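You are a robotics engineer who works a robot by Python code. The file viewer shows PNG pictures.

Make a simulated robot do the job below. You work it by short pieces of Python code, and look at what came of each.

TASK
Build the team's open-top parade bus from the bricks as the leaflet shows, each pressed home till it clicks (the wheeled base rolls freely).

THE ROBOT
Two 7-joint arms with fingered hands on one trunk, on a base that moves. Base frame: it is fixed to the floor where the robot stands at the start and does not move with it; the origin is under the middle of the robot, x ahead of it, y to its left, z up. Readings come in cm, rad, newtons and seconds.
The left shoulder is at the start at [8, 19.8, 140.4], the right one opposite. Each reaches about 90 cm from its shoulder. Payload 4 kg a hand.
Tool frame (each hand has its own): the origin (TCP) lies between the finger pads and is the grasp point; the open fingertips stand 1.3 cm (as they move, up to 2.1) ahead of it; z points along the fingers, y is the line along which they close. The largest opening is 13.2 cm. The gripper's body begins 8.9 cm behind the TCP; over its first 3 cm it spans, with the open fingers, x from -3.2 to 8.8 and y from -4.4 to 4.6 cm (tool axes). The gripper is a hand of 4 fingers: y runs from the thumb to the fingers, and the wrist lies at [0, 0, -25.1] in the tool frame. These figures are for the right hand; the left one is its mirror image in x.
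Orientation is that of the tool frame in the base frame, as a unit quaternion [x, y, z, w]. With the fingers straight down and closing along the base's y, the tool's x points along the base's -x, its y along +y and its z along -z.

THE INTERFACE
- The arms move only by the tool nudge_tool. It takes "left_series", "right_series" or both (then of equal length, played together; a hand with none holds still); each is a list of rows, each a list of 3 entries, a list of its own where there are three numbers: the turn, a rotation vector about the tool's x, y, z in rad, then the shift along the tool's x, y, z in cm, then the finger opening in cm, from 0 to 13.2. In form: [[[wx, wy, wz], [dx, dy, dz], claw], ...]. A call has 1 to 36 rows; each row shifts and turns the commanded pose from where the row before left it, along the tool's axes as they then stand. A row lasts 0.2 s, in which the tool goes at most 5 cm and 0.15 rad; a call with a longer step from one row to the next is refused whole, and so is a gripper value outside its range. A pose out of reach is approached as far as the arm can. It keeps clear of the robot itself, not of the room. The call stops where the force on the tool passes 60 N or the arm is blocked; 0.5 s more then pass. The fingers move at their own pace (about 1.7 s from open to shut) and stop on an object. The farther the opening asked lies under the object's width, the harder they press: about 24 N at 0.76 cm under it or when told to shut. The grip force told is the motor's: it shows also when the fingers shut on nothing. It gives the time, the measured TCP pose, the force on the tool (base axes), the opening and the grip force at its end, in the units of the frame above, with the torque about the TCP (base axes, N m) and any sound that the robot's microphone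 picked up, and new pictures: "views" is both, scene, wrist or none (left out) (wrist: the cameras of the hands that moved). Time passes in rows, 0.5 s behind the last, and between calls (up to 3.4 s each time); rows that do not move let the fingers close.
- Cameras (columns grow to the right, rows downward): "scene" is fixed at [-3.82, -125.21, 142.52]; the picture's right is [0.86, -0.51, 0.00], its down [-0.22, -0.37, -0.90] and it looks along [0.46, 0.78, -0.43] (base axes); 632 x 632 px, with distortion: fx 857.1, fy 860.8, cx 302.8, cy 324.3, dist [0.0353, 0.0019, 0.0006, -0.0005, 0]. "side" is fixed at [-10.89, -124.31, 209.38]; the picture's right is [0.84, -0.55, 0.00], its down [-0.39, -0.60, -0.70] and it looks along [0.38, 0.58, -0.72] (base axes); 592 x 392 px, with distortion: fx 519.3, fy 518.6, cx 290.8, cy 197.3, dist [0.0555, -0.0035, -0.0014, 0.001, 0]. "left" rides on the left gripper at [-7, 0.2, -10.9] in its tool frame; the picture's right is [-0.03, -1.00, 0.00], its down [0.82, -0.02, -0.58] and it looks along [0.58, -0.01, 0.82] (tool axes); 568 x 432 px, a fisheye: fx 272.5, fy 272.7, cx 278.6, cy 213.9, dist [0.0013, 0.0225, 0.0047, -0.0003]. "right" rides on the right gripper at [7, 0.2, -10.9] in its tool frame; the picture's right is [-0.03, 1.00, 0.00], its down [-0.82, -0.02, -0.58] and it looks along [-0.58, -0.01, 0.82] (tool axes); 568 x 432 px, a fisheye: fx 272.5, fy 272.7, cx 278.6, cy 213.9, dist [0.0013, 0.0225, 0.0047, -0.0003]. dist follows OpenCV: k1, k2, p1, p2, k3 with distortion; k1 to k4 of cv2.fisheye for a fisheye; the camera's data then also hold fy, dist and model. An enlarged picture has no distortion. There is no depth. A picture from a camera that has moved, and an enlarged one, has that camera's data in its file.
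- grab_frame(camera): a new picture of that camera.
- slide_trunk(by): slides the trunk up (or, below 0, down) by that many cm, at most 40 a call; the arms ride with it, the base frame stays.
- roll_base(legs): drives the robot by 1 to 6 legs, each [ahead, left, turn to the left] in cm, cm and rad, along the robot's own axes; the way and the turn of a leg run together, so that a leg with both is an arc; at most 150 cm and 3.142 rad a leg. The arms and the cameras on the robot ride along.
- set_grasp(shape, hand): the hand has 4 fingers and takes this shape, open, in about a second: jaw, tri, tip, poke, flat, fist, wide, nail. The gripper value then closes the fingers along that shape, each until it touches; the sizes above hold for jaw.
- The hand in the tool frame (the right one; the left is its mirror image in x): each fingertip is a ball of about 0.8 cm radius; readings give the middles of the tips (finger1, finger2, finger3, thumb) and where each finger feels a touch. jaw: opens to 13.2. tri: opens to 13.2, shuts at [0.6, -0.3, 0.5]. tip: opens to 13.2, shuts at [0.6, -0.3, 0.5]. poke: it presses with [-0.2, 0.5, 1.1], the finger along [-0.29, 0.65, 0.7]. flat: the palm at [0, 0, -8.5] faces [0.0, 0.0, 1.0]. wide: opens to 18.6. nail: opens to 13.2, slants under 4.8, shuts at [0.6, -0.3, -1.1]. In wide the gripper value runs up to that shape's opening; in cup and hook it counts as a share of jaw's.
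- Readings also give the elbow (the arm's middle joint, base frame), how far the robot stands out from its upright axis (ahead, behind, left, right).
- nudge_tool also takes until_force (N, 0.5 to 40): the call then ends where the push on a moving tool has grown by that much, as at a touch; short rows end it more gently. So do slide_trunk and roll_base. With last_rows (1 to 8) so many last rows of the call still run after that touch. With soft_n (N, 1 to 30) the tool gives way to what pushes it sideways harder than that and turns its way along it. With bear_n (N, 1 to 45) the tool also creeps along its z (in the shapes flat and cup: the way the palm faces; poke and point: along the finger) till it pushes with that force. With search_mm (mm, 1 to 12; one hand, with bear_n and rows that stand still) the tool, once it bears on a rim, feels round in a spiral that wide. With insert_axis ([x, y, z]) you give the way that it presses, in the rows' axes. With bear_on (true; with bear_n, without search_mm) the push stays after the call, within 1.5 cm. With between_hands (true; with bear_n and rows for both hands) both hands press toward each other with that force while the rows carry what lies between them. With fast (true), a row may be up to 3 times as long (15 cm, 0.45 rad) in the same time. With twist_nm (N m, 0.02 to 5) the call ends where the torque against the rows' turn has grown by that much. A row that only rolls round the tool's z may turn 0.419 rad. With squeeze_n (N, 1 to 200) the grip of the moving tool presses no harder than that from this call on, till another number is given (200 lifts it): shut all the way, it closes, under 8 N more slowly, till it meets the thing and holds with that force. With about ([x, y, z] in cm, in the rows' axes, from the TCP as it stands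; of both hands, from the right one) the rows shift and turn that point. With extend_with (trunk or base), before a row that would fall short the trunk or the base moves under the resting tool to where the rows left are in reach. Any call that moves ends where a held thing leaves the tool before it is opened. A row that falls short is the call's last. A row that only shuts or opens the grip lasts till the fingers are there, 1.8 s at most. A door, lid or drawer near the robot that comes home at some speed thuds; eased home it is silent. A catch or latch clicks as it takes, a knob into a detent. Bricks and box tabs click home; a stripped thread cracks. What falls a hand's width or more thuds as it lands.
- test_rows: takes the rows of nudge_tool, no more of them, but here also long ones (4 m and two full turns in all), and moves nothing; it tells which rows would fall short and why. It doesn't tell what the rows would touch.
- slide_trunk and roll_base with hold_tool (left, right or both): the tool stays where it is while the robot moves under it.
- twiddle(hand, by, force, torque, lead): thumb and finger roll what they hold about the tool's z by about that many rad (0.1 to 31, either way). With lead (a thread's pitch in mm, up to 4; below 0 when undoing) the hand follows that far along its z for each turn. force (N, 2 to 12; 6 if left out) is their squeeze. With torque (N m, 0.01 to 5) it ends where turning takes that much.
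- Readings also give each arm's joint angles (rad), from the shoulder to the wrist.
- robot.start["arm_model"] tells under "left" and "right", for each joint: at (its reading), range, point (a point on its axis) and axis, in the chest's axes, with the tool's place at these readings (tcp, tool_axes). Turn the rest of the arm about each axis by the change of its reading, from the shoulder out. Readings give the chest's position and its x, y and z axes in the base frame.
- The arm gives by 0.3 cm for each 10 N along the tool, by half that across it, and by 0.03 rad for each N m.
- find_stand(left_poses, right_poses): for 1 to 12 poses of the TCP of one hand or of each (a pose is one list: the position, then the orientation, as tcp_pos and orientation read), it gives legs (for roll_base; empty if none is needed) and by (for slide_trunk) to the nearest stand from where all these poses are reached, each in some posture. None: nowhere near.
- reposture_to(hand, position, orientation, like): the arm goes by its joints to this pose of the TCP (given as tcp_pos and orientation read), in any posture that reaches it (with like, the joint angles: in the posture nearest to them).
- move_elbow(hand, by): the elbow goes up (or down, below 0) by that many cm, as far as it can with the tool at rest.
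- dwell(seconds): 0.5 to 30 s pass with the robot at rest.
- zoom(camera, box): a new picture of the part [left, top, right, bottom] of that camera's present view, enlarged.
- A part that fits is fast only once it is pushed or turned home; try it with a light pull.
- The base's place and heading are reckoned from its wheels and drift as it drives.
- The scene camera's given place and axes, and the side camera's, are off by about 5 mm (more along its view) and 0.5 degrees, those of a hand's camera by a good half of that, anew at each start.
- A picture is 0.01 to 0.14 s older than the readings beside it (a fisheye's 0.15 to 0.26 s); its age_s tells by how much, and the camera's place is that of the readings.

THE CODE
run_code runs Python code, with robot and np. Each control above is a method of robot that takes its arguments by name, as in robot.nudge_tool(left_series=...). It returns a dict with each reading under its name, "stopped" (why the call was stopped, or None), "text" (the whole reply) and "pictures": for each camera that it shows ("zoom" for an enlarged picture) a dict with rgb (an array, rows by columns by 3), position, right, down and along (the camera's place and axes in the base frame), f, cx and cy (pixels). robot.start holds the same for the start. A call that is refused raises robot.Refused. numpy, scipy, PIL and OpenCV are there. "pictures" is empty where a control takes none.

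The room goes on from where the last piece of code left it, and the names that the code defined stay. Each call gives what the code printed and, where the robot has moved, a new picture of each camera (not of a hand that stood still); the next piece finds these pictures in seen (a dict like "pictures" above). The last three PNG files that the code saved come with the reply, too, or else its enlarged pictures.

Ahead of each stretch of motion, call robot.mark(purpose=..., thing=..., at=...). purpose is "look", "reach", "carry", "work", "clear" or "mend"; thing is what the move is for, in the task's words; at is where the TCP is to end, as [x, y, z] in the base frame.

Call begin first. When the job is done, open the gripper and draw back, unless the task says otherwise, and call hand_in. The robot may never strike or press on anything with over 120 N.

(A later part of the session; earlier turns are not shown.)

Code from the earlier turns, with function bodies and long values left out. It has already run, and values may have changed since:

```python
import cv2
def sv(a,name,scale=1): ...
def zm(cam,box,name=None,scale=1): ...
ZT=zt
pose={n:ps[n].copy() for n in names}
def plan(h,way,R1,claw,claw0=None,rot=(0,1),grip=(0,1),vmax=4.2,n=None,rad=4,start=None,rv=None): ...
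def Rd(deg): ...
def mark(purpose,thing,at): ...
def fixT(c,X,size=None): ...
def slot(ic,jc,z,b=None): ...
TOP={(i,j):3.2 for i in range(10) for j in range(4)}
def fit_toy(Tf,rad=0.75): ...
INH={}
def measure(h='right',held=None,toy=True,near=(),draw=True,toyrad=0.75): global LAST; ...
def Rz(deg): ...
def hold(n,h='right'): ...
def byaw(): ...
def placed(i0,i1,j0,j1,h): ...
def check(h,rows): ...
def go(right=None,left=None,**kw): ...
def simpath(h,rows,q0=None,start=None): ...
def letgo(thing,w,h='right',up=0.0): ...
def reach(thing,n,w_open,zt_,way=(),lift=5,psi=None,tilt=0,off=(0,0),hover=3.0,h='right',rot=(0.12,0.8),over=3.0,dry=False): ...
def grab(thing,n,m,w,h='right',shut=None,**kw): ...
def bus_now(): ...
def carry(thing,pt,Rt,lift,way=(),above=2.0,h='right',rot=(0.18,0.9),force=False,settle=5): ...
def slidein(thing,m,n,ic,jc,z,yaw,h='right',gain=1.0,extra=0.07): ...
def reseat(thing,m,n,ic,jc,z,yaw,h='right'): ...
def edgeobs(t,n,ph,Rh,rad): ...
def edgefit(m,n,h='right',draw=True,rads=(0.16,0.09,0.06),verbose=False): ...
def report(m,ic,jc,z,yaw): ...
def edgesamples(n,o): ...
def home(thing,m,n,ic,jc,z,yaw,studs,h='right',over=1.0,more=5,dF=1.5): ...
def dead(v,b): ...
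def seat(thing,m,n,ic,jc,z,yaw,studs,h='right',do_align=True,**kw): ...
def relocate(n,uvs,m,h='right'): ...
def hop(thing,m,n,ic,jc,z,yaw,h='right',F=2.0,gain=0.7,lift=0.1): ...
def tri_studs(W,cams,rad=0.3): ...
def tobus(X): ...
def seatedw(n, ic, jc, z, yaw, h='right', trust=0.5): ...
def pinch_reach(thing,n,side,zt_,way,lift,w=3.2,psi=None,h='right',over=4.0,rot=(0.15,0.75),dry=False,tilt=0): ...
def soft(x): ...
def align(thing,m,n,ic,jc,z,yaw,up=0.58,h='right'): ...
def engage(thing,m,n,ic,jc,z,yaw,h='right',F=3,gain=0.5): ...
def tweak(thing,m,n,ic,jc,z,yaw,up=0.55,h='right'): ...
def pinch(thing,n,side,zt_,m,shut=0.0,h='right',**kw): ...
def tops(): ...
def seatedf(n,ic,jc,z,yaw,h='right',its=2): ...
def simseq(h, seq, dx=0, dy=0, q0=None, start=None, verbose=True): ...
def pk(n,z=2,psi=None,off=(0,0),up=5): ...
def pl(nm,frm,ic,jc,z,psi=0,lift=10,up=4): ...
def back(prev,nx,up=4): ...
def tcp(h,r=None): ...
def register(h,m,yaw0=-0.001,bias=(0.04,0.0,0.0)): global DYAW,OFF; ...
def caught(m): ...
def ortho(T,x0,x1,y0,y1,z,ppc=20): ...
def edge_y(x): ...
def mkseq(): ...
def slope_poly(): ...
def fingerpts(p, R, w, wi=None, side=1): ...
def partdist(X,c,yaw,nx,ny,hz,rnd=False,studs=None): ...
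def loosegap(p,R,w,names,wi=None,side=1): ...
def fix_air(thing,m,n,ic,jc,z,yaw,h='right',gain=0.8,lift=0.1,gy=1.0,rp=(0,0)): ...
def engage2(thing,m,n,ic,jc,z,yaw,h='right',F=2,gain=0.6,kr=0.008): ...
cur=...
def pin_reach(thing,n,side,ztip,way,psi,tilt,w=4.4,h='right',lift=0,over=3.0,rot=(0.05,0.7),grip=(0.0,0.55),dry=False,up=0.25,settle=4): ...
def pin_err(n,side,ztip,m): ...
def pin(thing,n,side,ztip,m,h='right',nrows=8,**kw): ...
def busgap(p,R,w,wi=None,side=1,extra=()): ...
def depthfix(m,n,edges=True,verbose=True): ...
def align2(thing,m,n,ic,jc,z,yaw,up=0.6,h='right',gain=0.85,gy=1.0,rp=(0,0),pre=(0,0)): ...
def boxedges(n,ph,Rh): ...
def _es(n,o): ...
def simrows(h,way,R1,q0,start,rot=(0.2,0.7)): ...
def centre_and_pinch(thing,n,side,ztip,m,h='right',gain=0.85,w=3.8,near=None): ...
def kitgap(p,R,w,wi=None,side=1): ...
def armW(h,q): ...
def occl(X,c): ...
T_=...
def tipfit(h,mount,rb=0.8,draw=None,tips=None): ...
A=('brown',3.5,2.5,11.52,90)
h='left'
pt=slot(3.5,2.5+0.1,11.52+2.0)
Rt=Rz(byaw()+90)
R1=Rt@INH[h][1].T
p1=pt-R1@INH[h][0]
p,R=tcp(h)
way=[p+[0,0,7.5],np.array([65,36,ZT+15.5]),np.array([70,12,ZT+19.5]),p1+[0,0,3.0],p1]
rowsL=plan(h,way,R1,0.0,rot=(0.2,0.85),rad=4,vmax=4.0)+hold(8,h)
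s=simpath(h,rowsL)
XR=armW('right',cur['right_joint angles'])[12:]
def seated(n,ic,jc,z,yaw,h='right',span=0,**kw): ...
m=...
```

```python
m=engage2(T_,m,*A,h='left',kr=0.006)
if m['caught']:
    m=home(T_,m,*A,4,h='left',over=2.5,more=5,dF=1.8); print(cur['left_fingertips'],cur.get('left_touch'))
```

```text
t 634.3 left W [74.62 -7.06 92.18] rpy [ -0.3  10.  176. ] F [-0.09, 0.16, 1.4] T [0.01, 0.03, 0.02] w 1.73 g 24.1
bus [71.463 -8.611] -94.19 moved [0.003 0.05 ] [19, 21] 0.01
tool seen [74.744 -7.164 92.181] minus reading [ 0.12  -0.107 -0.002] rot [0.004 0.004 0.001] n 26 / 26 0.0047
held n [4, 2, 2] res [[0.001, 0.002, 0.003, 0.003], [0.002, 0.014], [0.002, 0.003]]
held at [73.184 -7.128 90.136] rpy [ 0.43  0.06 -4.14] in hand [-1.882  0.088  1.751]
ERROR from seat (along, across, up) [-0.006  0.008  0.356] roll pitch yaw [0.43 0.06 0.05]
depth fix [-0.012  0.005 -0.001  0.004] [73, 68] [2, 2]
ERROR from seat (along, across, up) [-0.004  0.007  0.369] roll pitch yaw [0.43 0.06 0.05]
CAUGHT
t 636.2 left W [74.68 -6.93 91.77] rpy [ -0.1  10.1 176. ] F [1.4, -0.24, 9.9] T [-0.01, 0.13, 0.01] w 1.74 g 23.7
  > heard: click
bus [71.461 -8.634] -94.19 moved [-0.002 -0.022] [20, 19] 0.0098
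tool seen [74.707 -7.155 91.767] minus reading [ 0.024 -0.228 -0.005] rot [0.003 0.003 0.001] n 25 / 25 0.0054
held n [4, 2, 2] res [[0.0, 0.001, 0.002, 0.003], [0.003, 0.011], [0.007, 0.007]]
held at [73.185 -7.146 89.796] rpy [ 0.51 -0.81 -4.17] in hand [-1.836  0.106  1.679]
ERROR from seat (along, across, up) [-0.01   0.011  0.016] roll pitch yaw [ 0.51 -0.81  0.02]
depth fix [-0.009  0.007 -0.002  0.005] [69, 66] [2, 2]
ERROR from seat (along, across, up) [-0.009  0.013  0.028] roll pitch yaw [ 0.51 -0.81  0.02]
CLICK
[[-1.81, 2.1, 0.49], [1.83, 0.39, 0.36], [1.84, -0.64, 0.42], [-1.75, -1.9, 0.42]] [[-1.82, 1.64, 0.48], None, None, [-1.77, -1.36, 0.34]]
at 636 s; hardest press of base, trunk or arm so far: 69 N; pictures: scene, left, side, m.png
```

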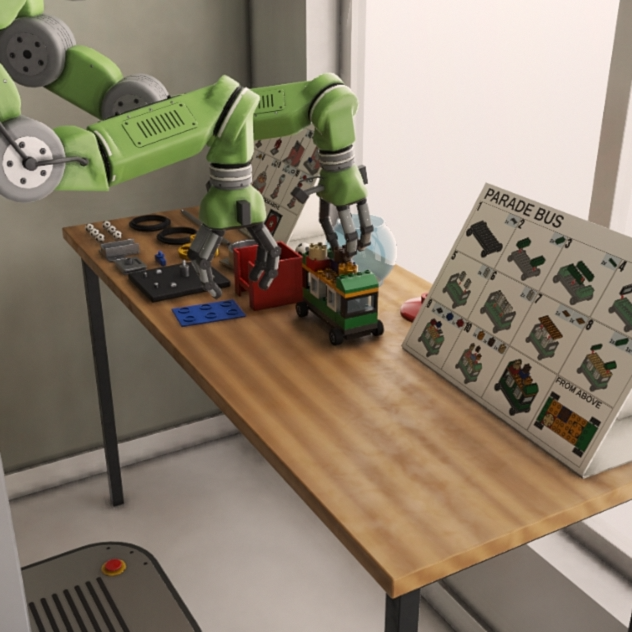

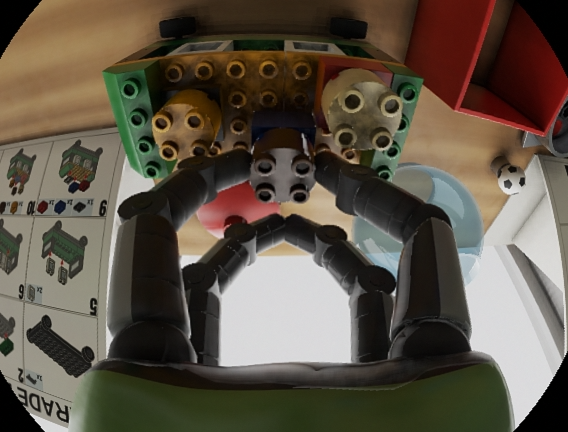

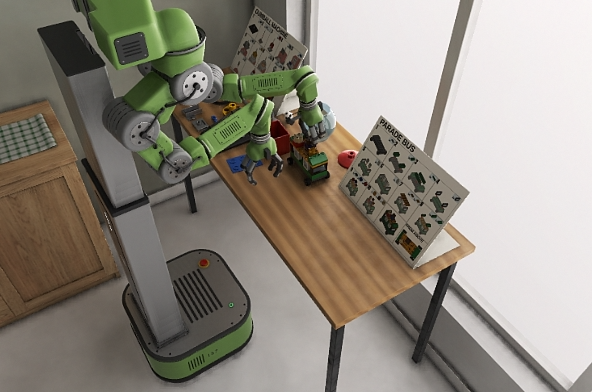

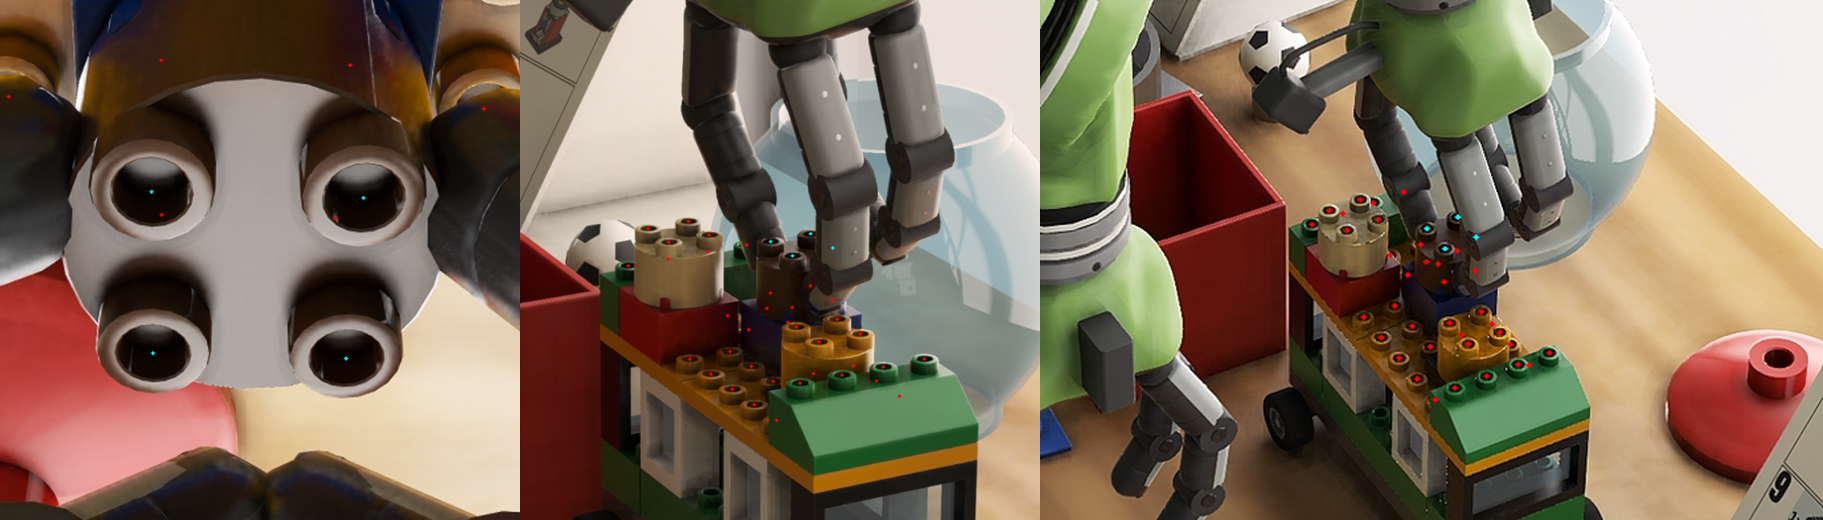

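```python
letgo(T_,3.6,h='left'); placed(3,4,2,3,1.92); INH.pop('left',None); print(cur['left_fingertips'],cur.get('left_touch'))
p,R=tcp('left'); tgt=np.array([63.0,17.0,102.0])
rowsL=plan('left',[p+[0,0,6.0],tgt],Rd(176),10.0,rot=(0.35,1.0),grip=(0.4,1.0),rad=2.5)+[[[0,0,0],[0,0,0],10.0]]*2
if check('left',rowsL):
    mark('clear',T_,tgt); go(left=rowsL)
    ctr=slot(4.5,1.5,8); Tf=[fixT('scene',ctr),fixT('side',slot(4.5,1.5,9),70)]; b,k,e_=fit_toy(Tf); print(b,np.degrees(b[2]),k,e_); pose['base']=b
    sv(zm('scene',(285,235,400,350))['rgb'],'a.png',2); sv(zm('side',(275,125,345,195))['rgb'],'b.png',2)
```

```text
t 637.9 left W [74.72 -7.08 91.67] rpy [ -0.4  10.1 175.9] F [0.2, 0.9, 0.2] T [0.02, 0.04, 0.02] w 3.72 g 0.1
[[-1.77, 2.66, 0.55], [1.84, 2.54, 0.45], [1.74, -2.54, 0.41], [-1.76, -2.54, 0.52]] None
13 rows; column gap 4.1 joint margin 0.15 6 every row is in reach
t 641.1 left W [ 63.02  17.13 102.07] rpy [  0.2   0.  175.9] F [0.53, 0.13, -0.19] T [-0.03, -0.02, 0.03] w 9.83 g 0.2
[71.462 -8.661 -1.644] -94.17870733978552 [25, 25] 0.009114099044421332
at 641 s; hardest press of base, trunk or arm so far: 69 N; pictures: scene, left, side, a.png, b.png
```

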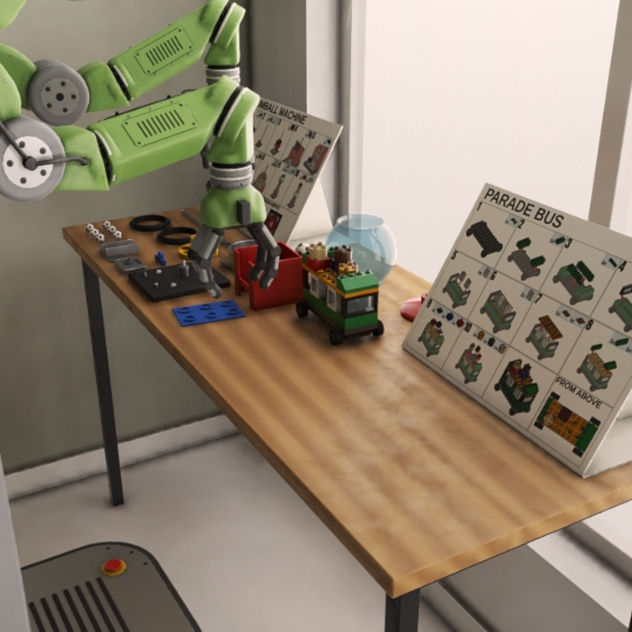

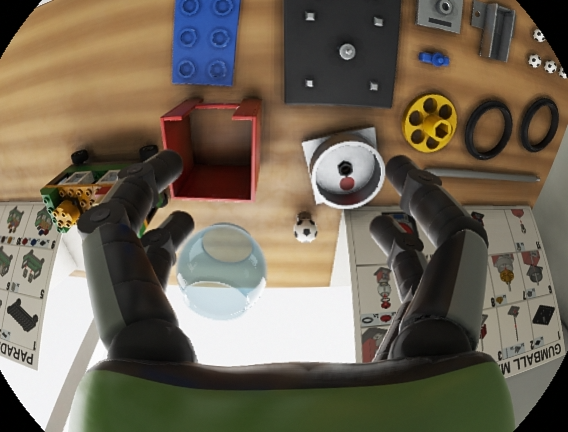

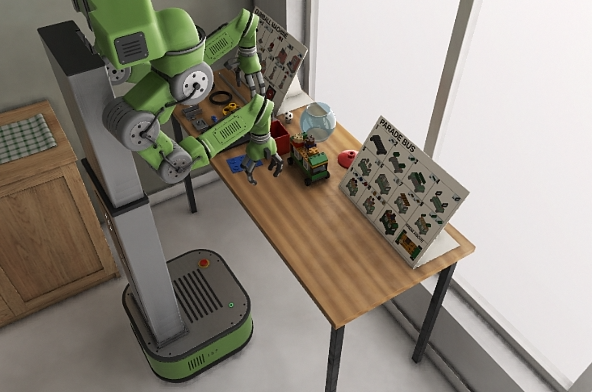

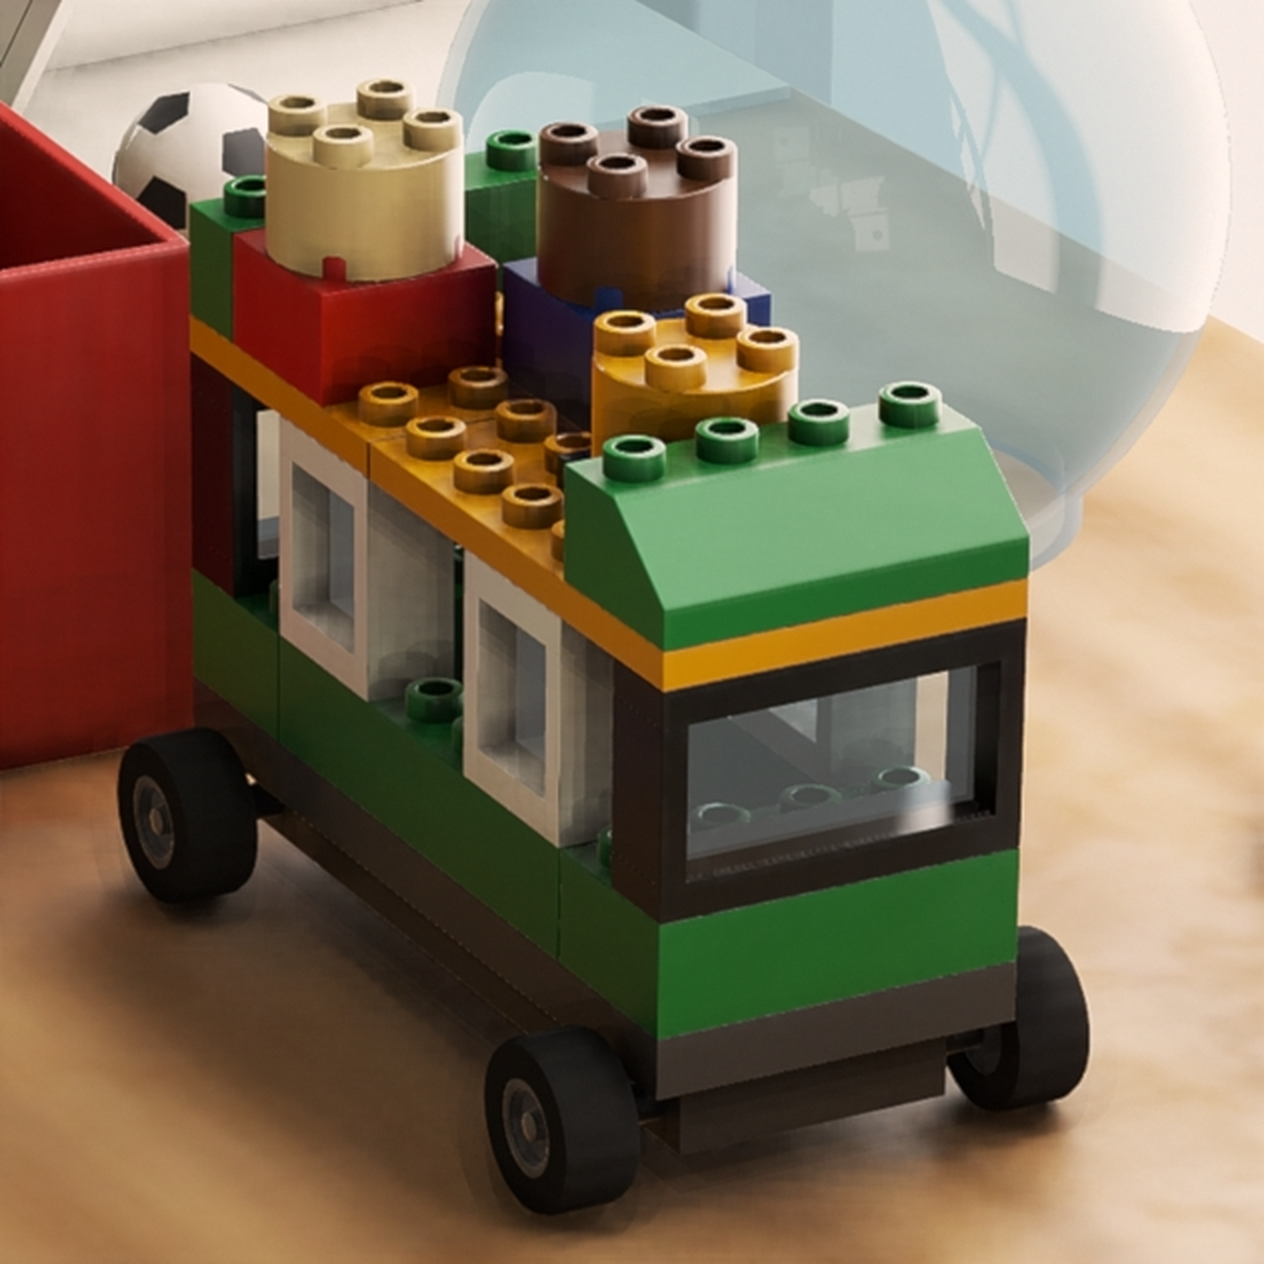

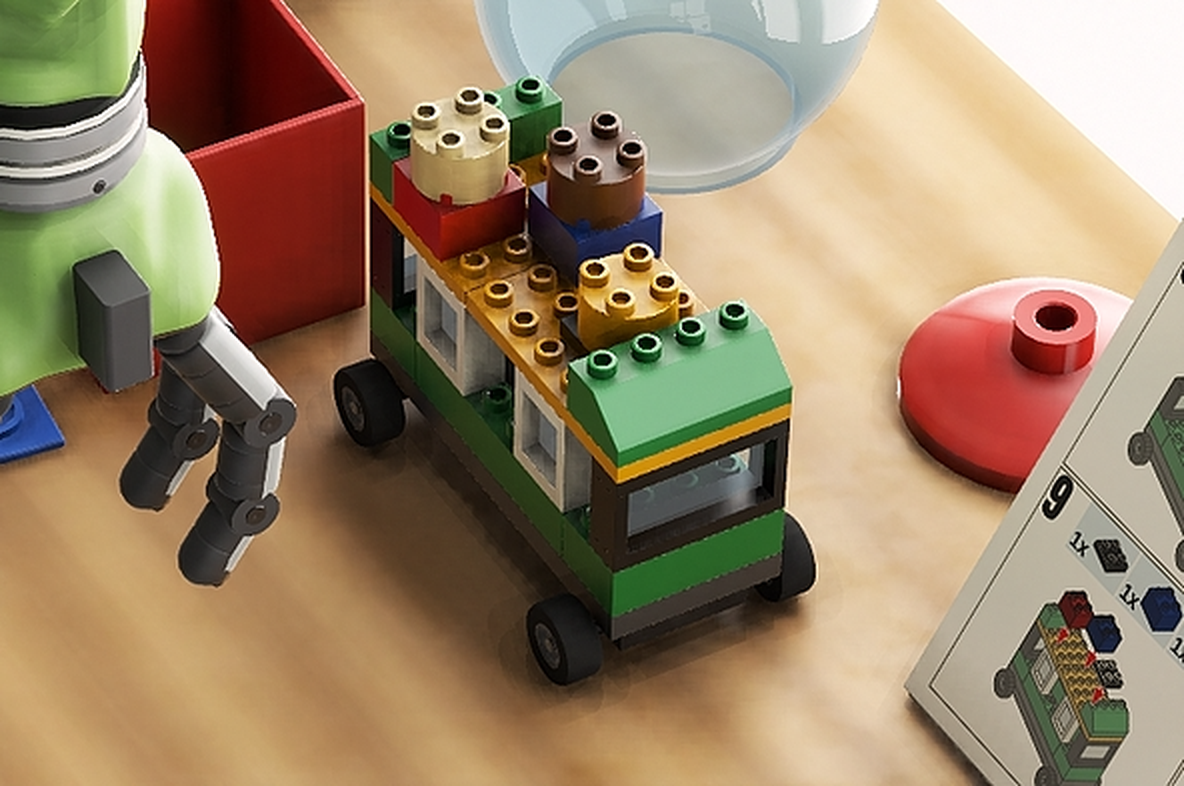

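```python
ctr=slot(4.5,1.5,11); T1,T2=fixT('scene',ctr),fixT('side',ctr,70)
for nm,cells in dict(g14=[(0,0),(0,3)],tan=[(1,0),(2,0),(1,1),(2,1)],brown=[(3,2),(4,2),(3,3),(4,3)],org=[(6,1),(7,1),(6,2),(7,2)],slope=[(8,j) for j in range(4)],roof=[(3,0),(4,0),(5,0),(6,0)]).items():
    W=np.array([slot(i,j,TOP[(i,j)]+0.4) for i,j in cells]); X=tri_studs(W,[([T1],1),([T2],1)]); print(nm,np.nanmedian((X-W)@Rz(byaw()),0).round(2),np.isfinite(X[:,0]).sum())
a=robot.start['pictures']['scene']['rgb']; b=robot.grab_frame(camera='scene')['pictures']['scene']['rgb']
sv(np.hstack([cv2.resize(np.ascontiguousarray(x[170:400,50:470]),None,fx=2.2,fy=2.2,interpolation=cv2.INTER_CUBIC) for x in(a,b)]),'a.png')
a=robot.start['pictures']['side']['rgb']; b=robot.grab_frame(camera='side')['pictures']['side']['rgb']; sv(np.hstack([a,b]),'b.png')
print(cur['text'][-300:])
```

```text
g14 [-0.02  0.02 -0.01] 2
tan [-0.01  0.01 -0.01] 4
brown [ 0.01 -0.01  0.01] 4
org [ 0.01 -0.01  0.  ] 4
slope [ 0.01 -0.    0.  ] 4
roof [ 0.02 -0.    0.  ] 4
travel left (down, up): [-81.0, 3.0]
robot x, y, heading: [18.33, 0.91, -0.01]
stands out: [51.2, 27.5, 27.5, 27.9]
chest position: [18.31, 0.87, 140.2]
chest axes: [[1.0, -0.0085, -0.001], [0.0085, 1.0, 0.0001], [0.001, -0.0001, 1.0]]
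hardest press of base, trunk or arm so far: 69 N
stops so far: 1
at 641 s; hardest press of base, trunk or arm so far: 69 N; pictures: a.png, b.png
```

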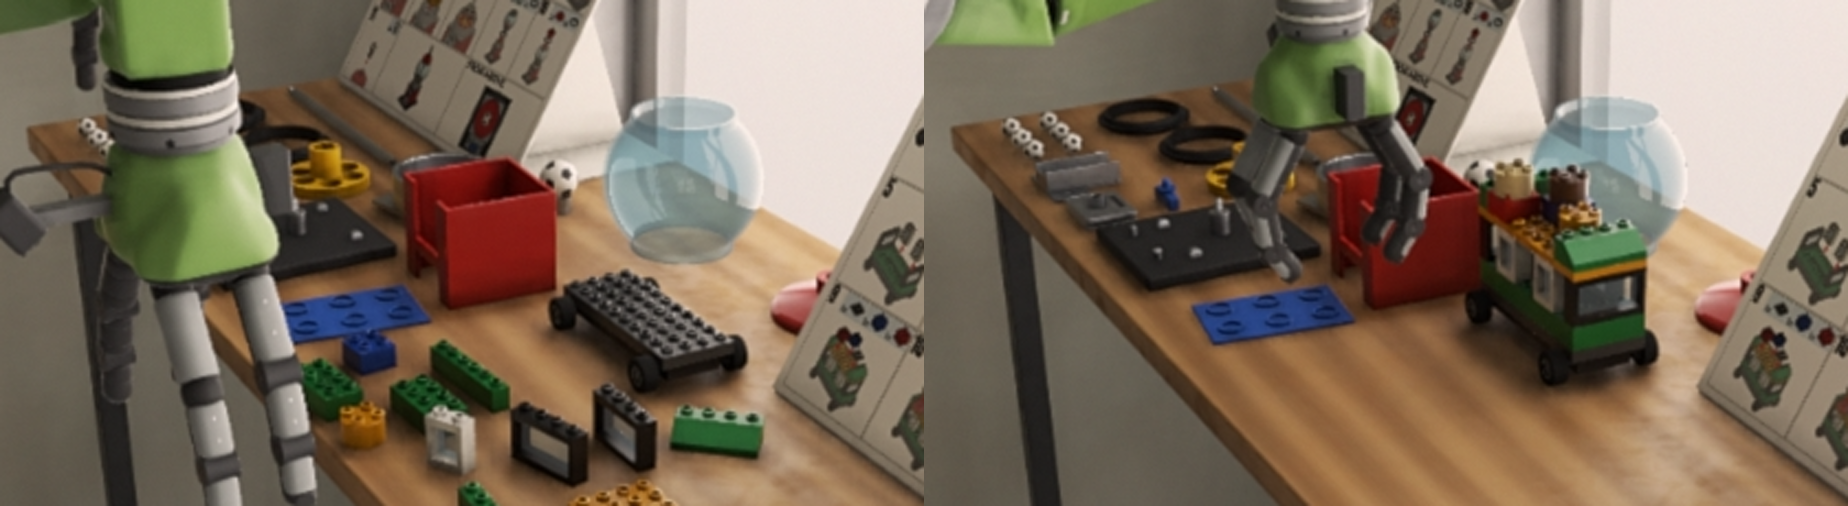

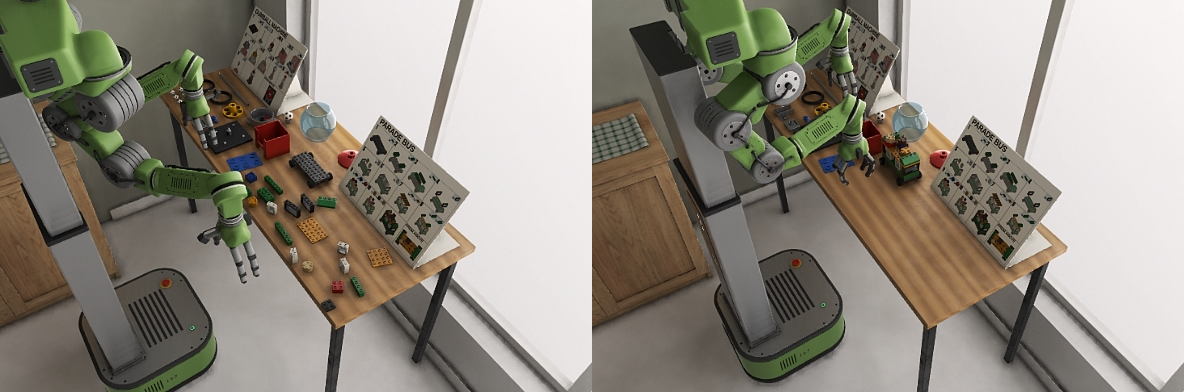

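Request:
hand_in()

```text
Handed in.
```

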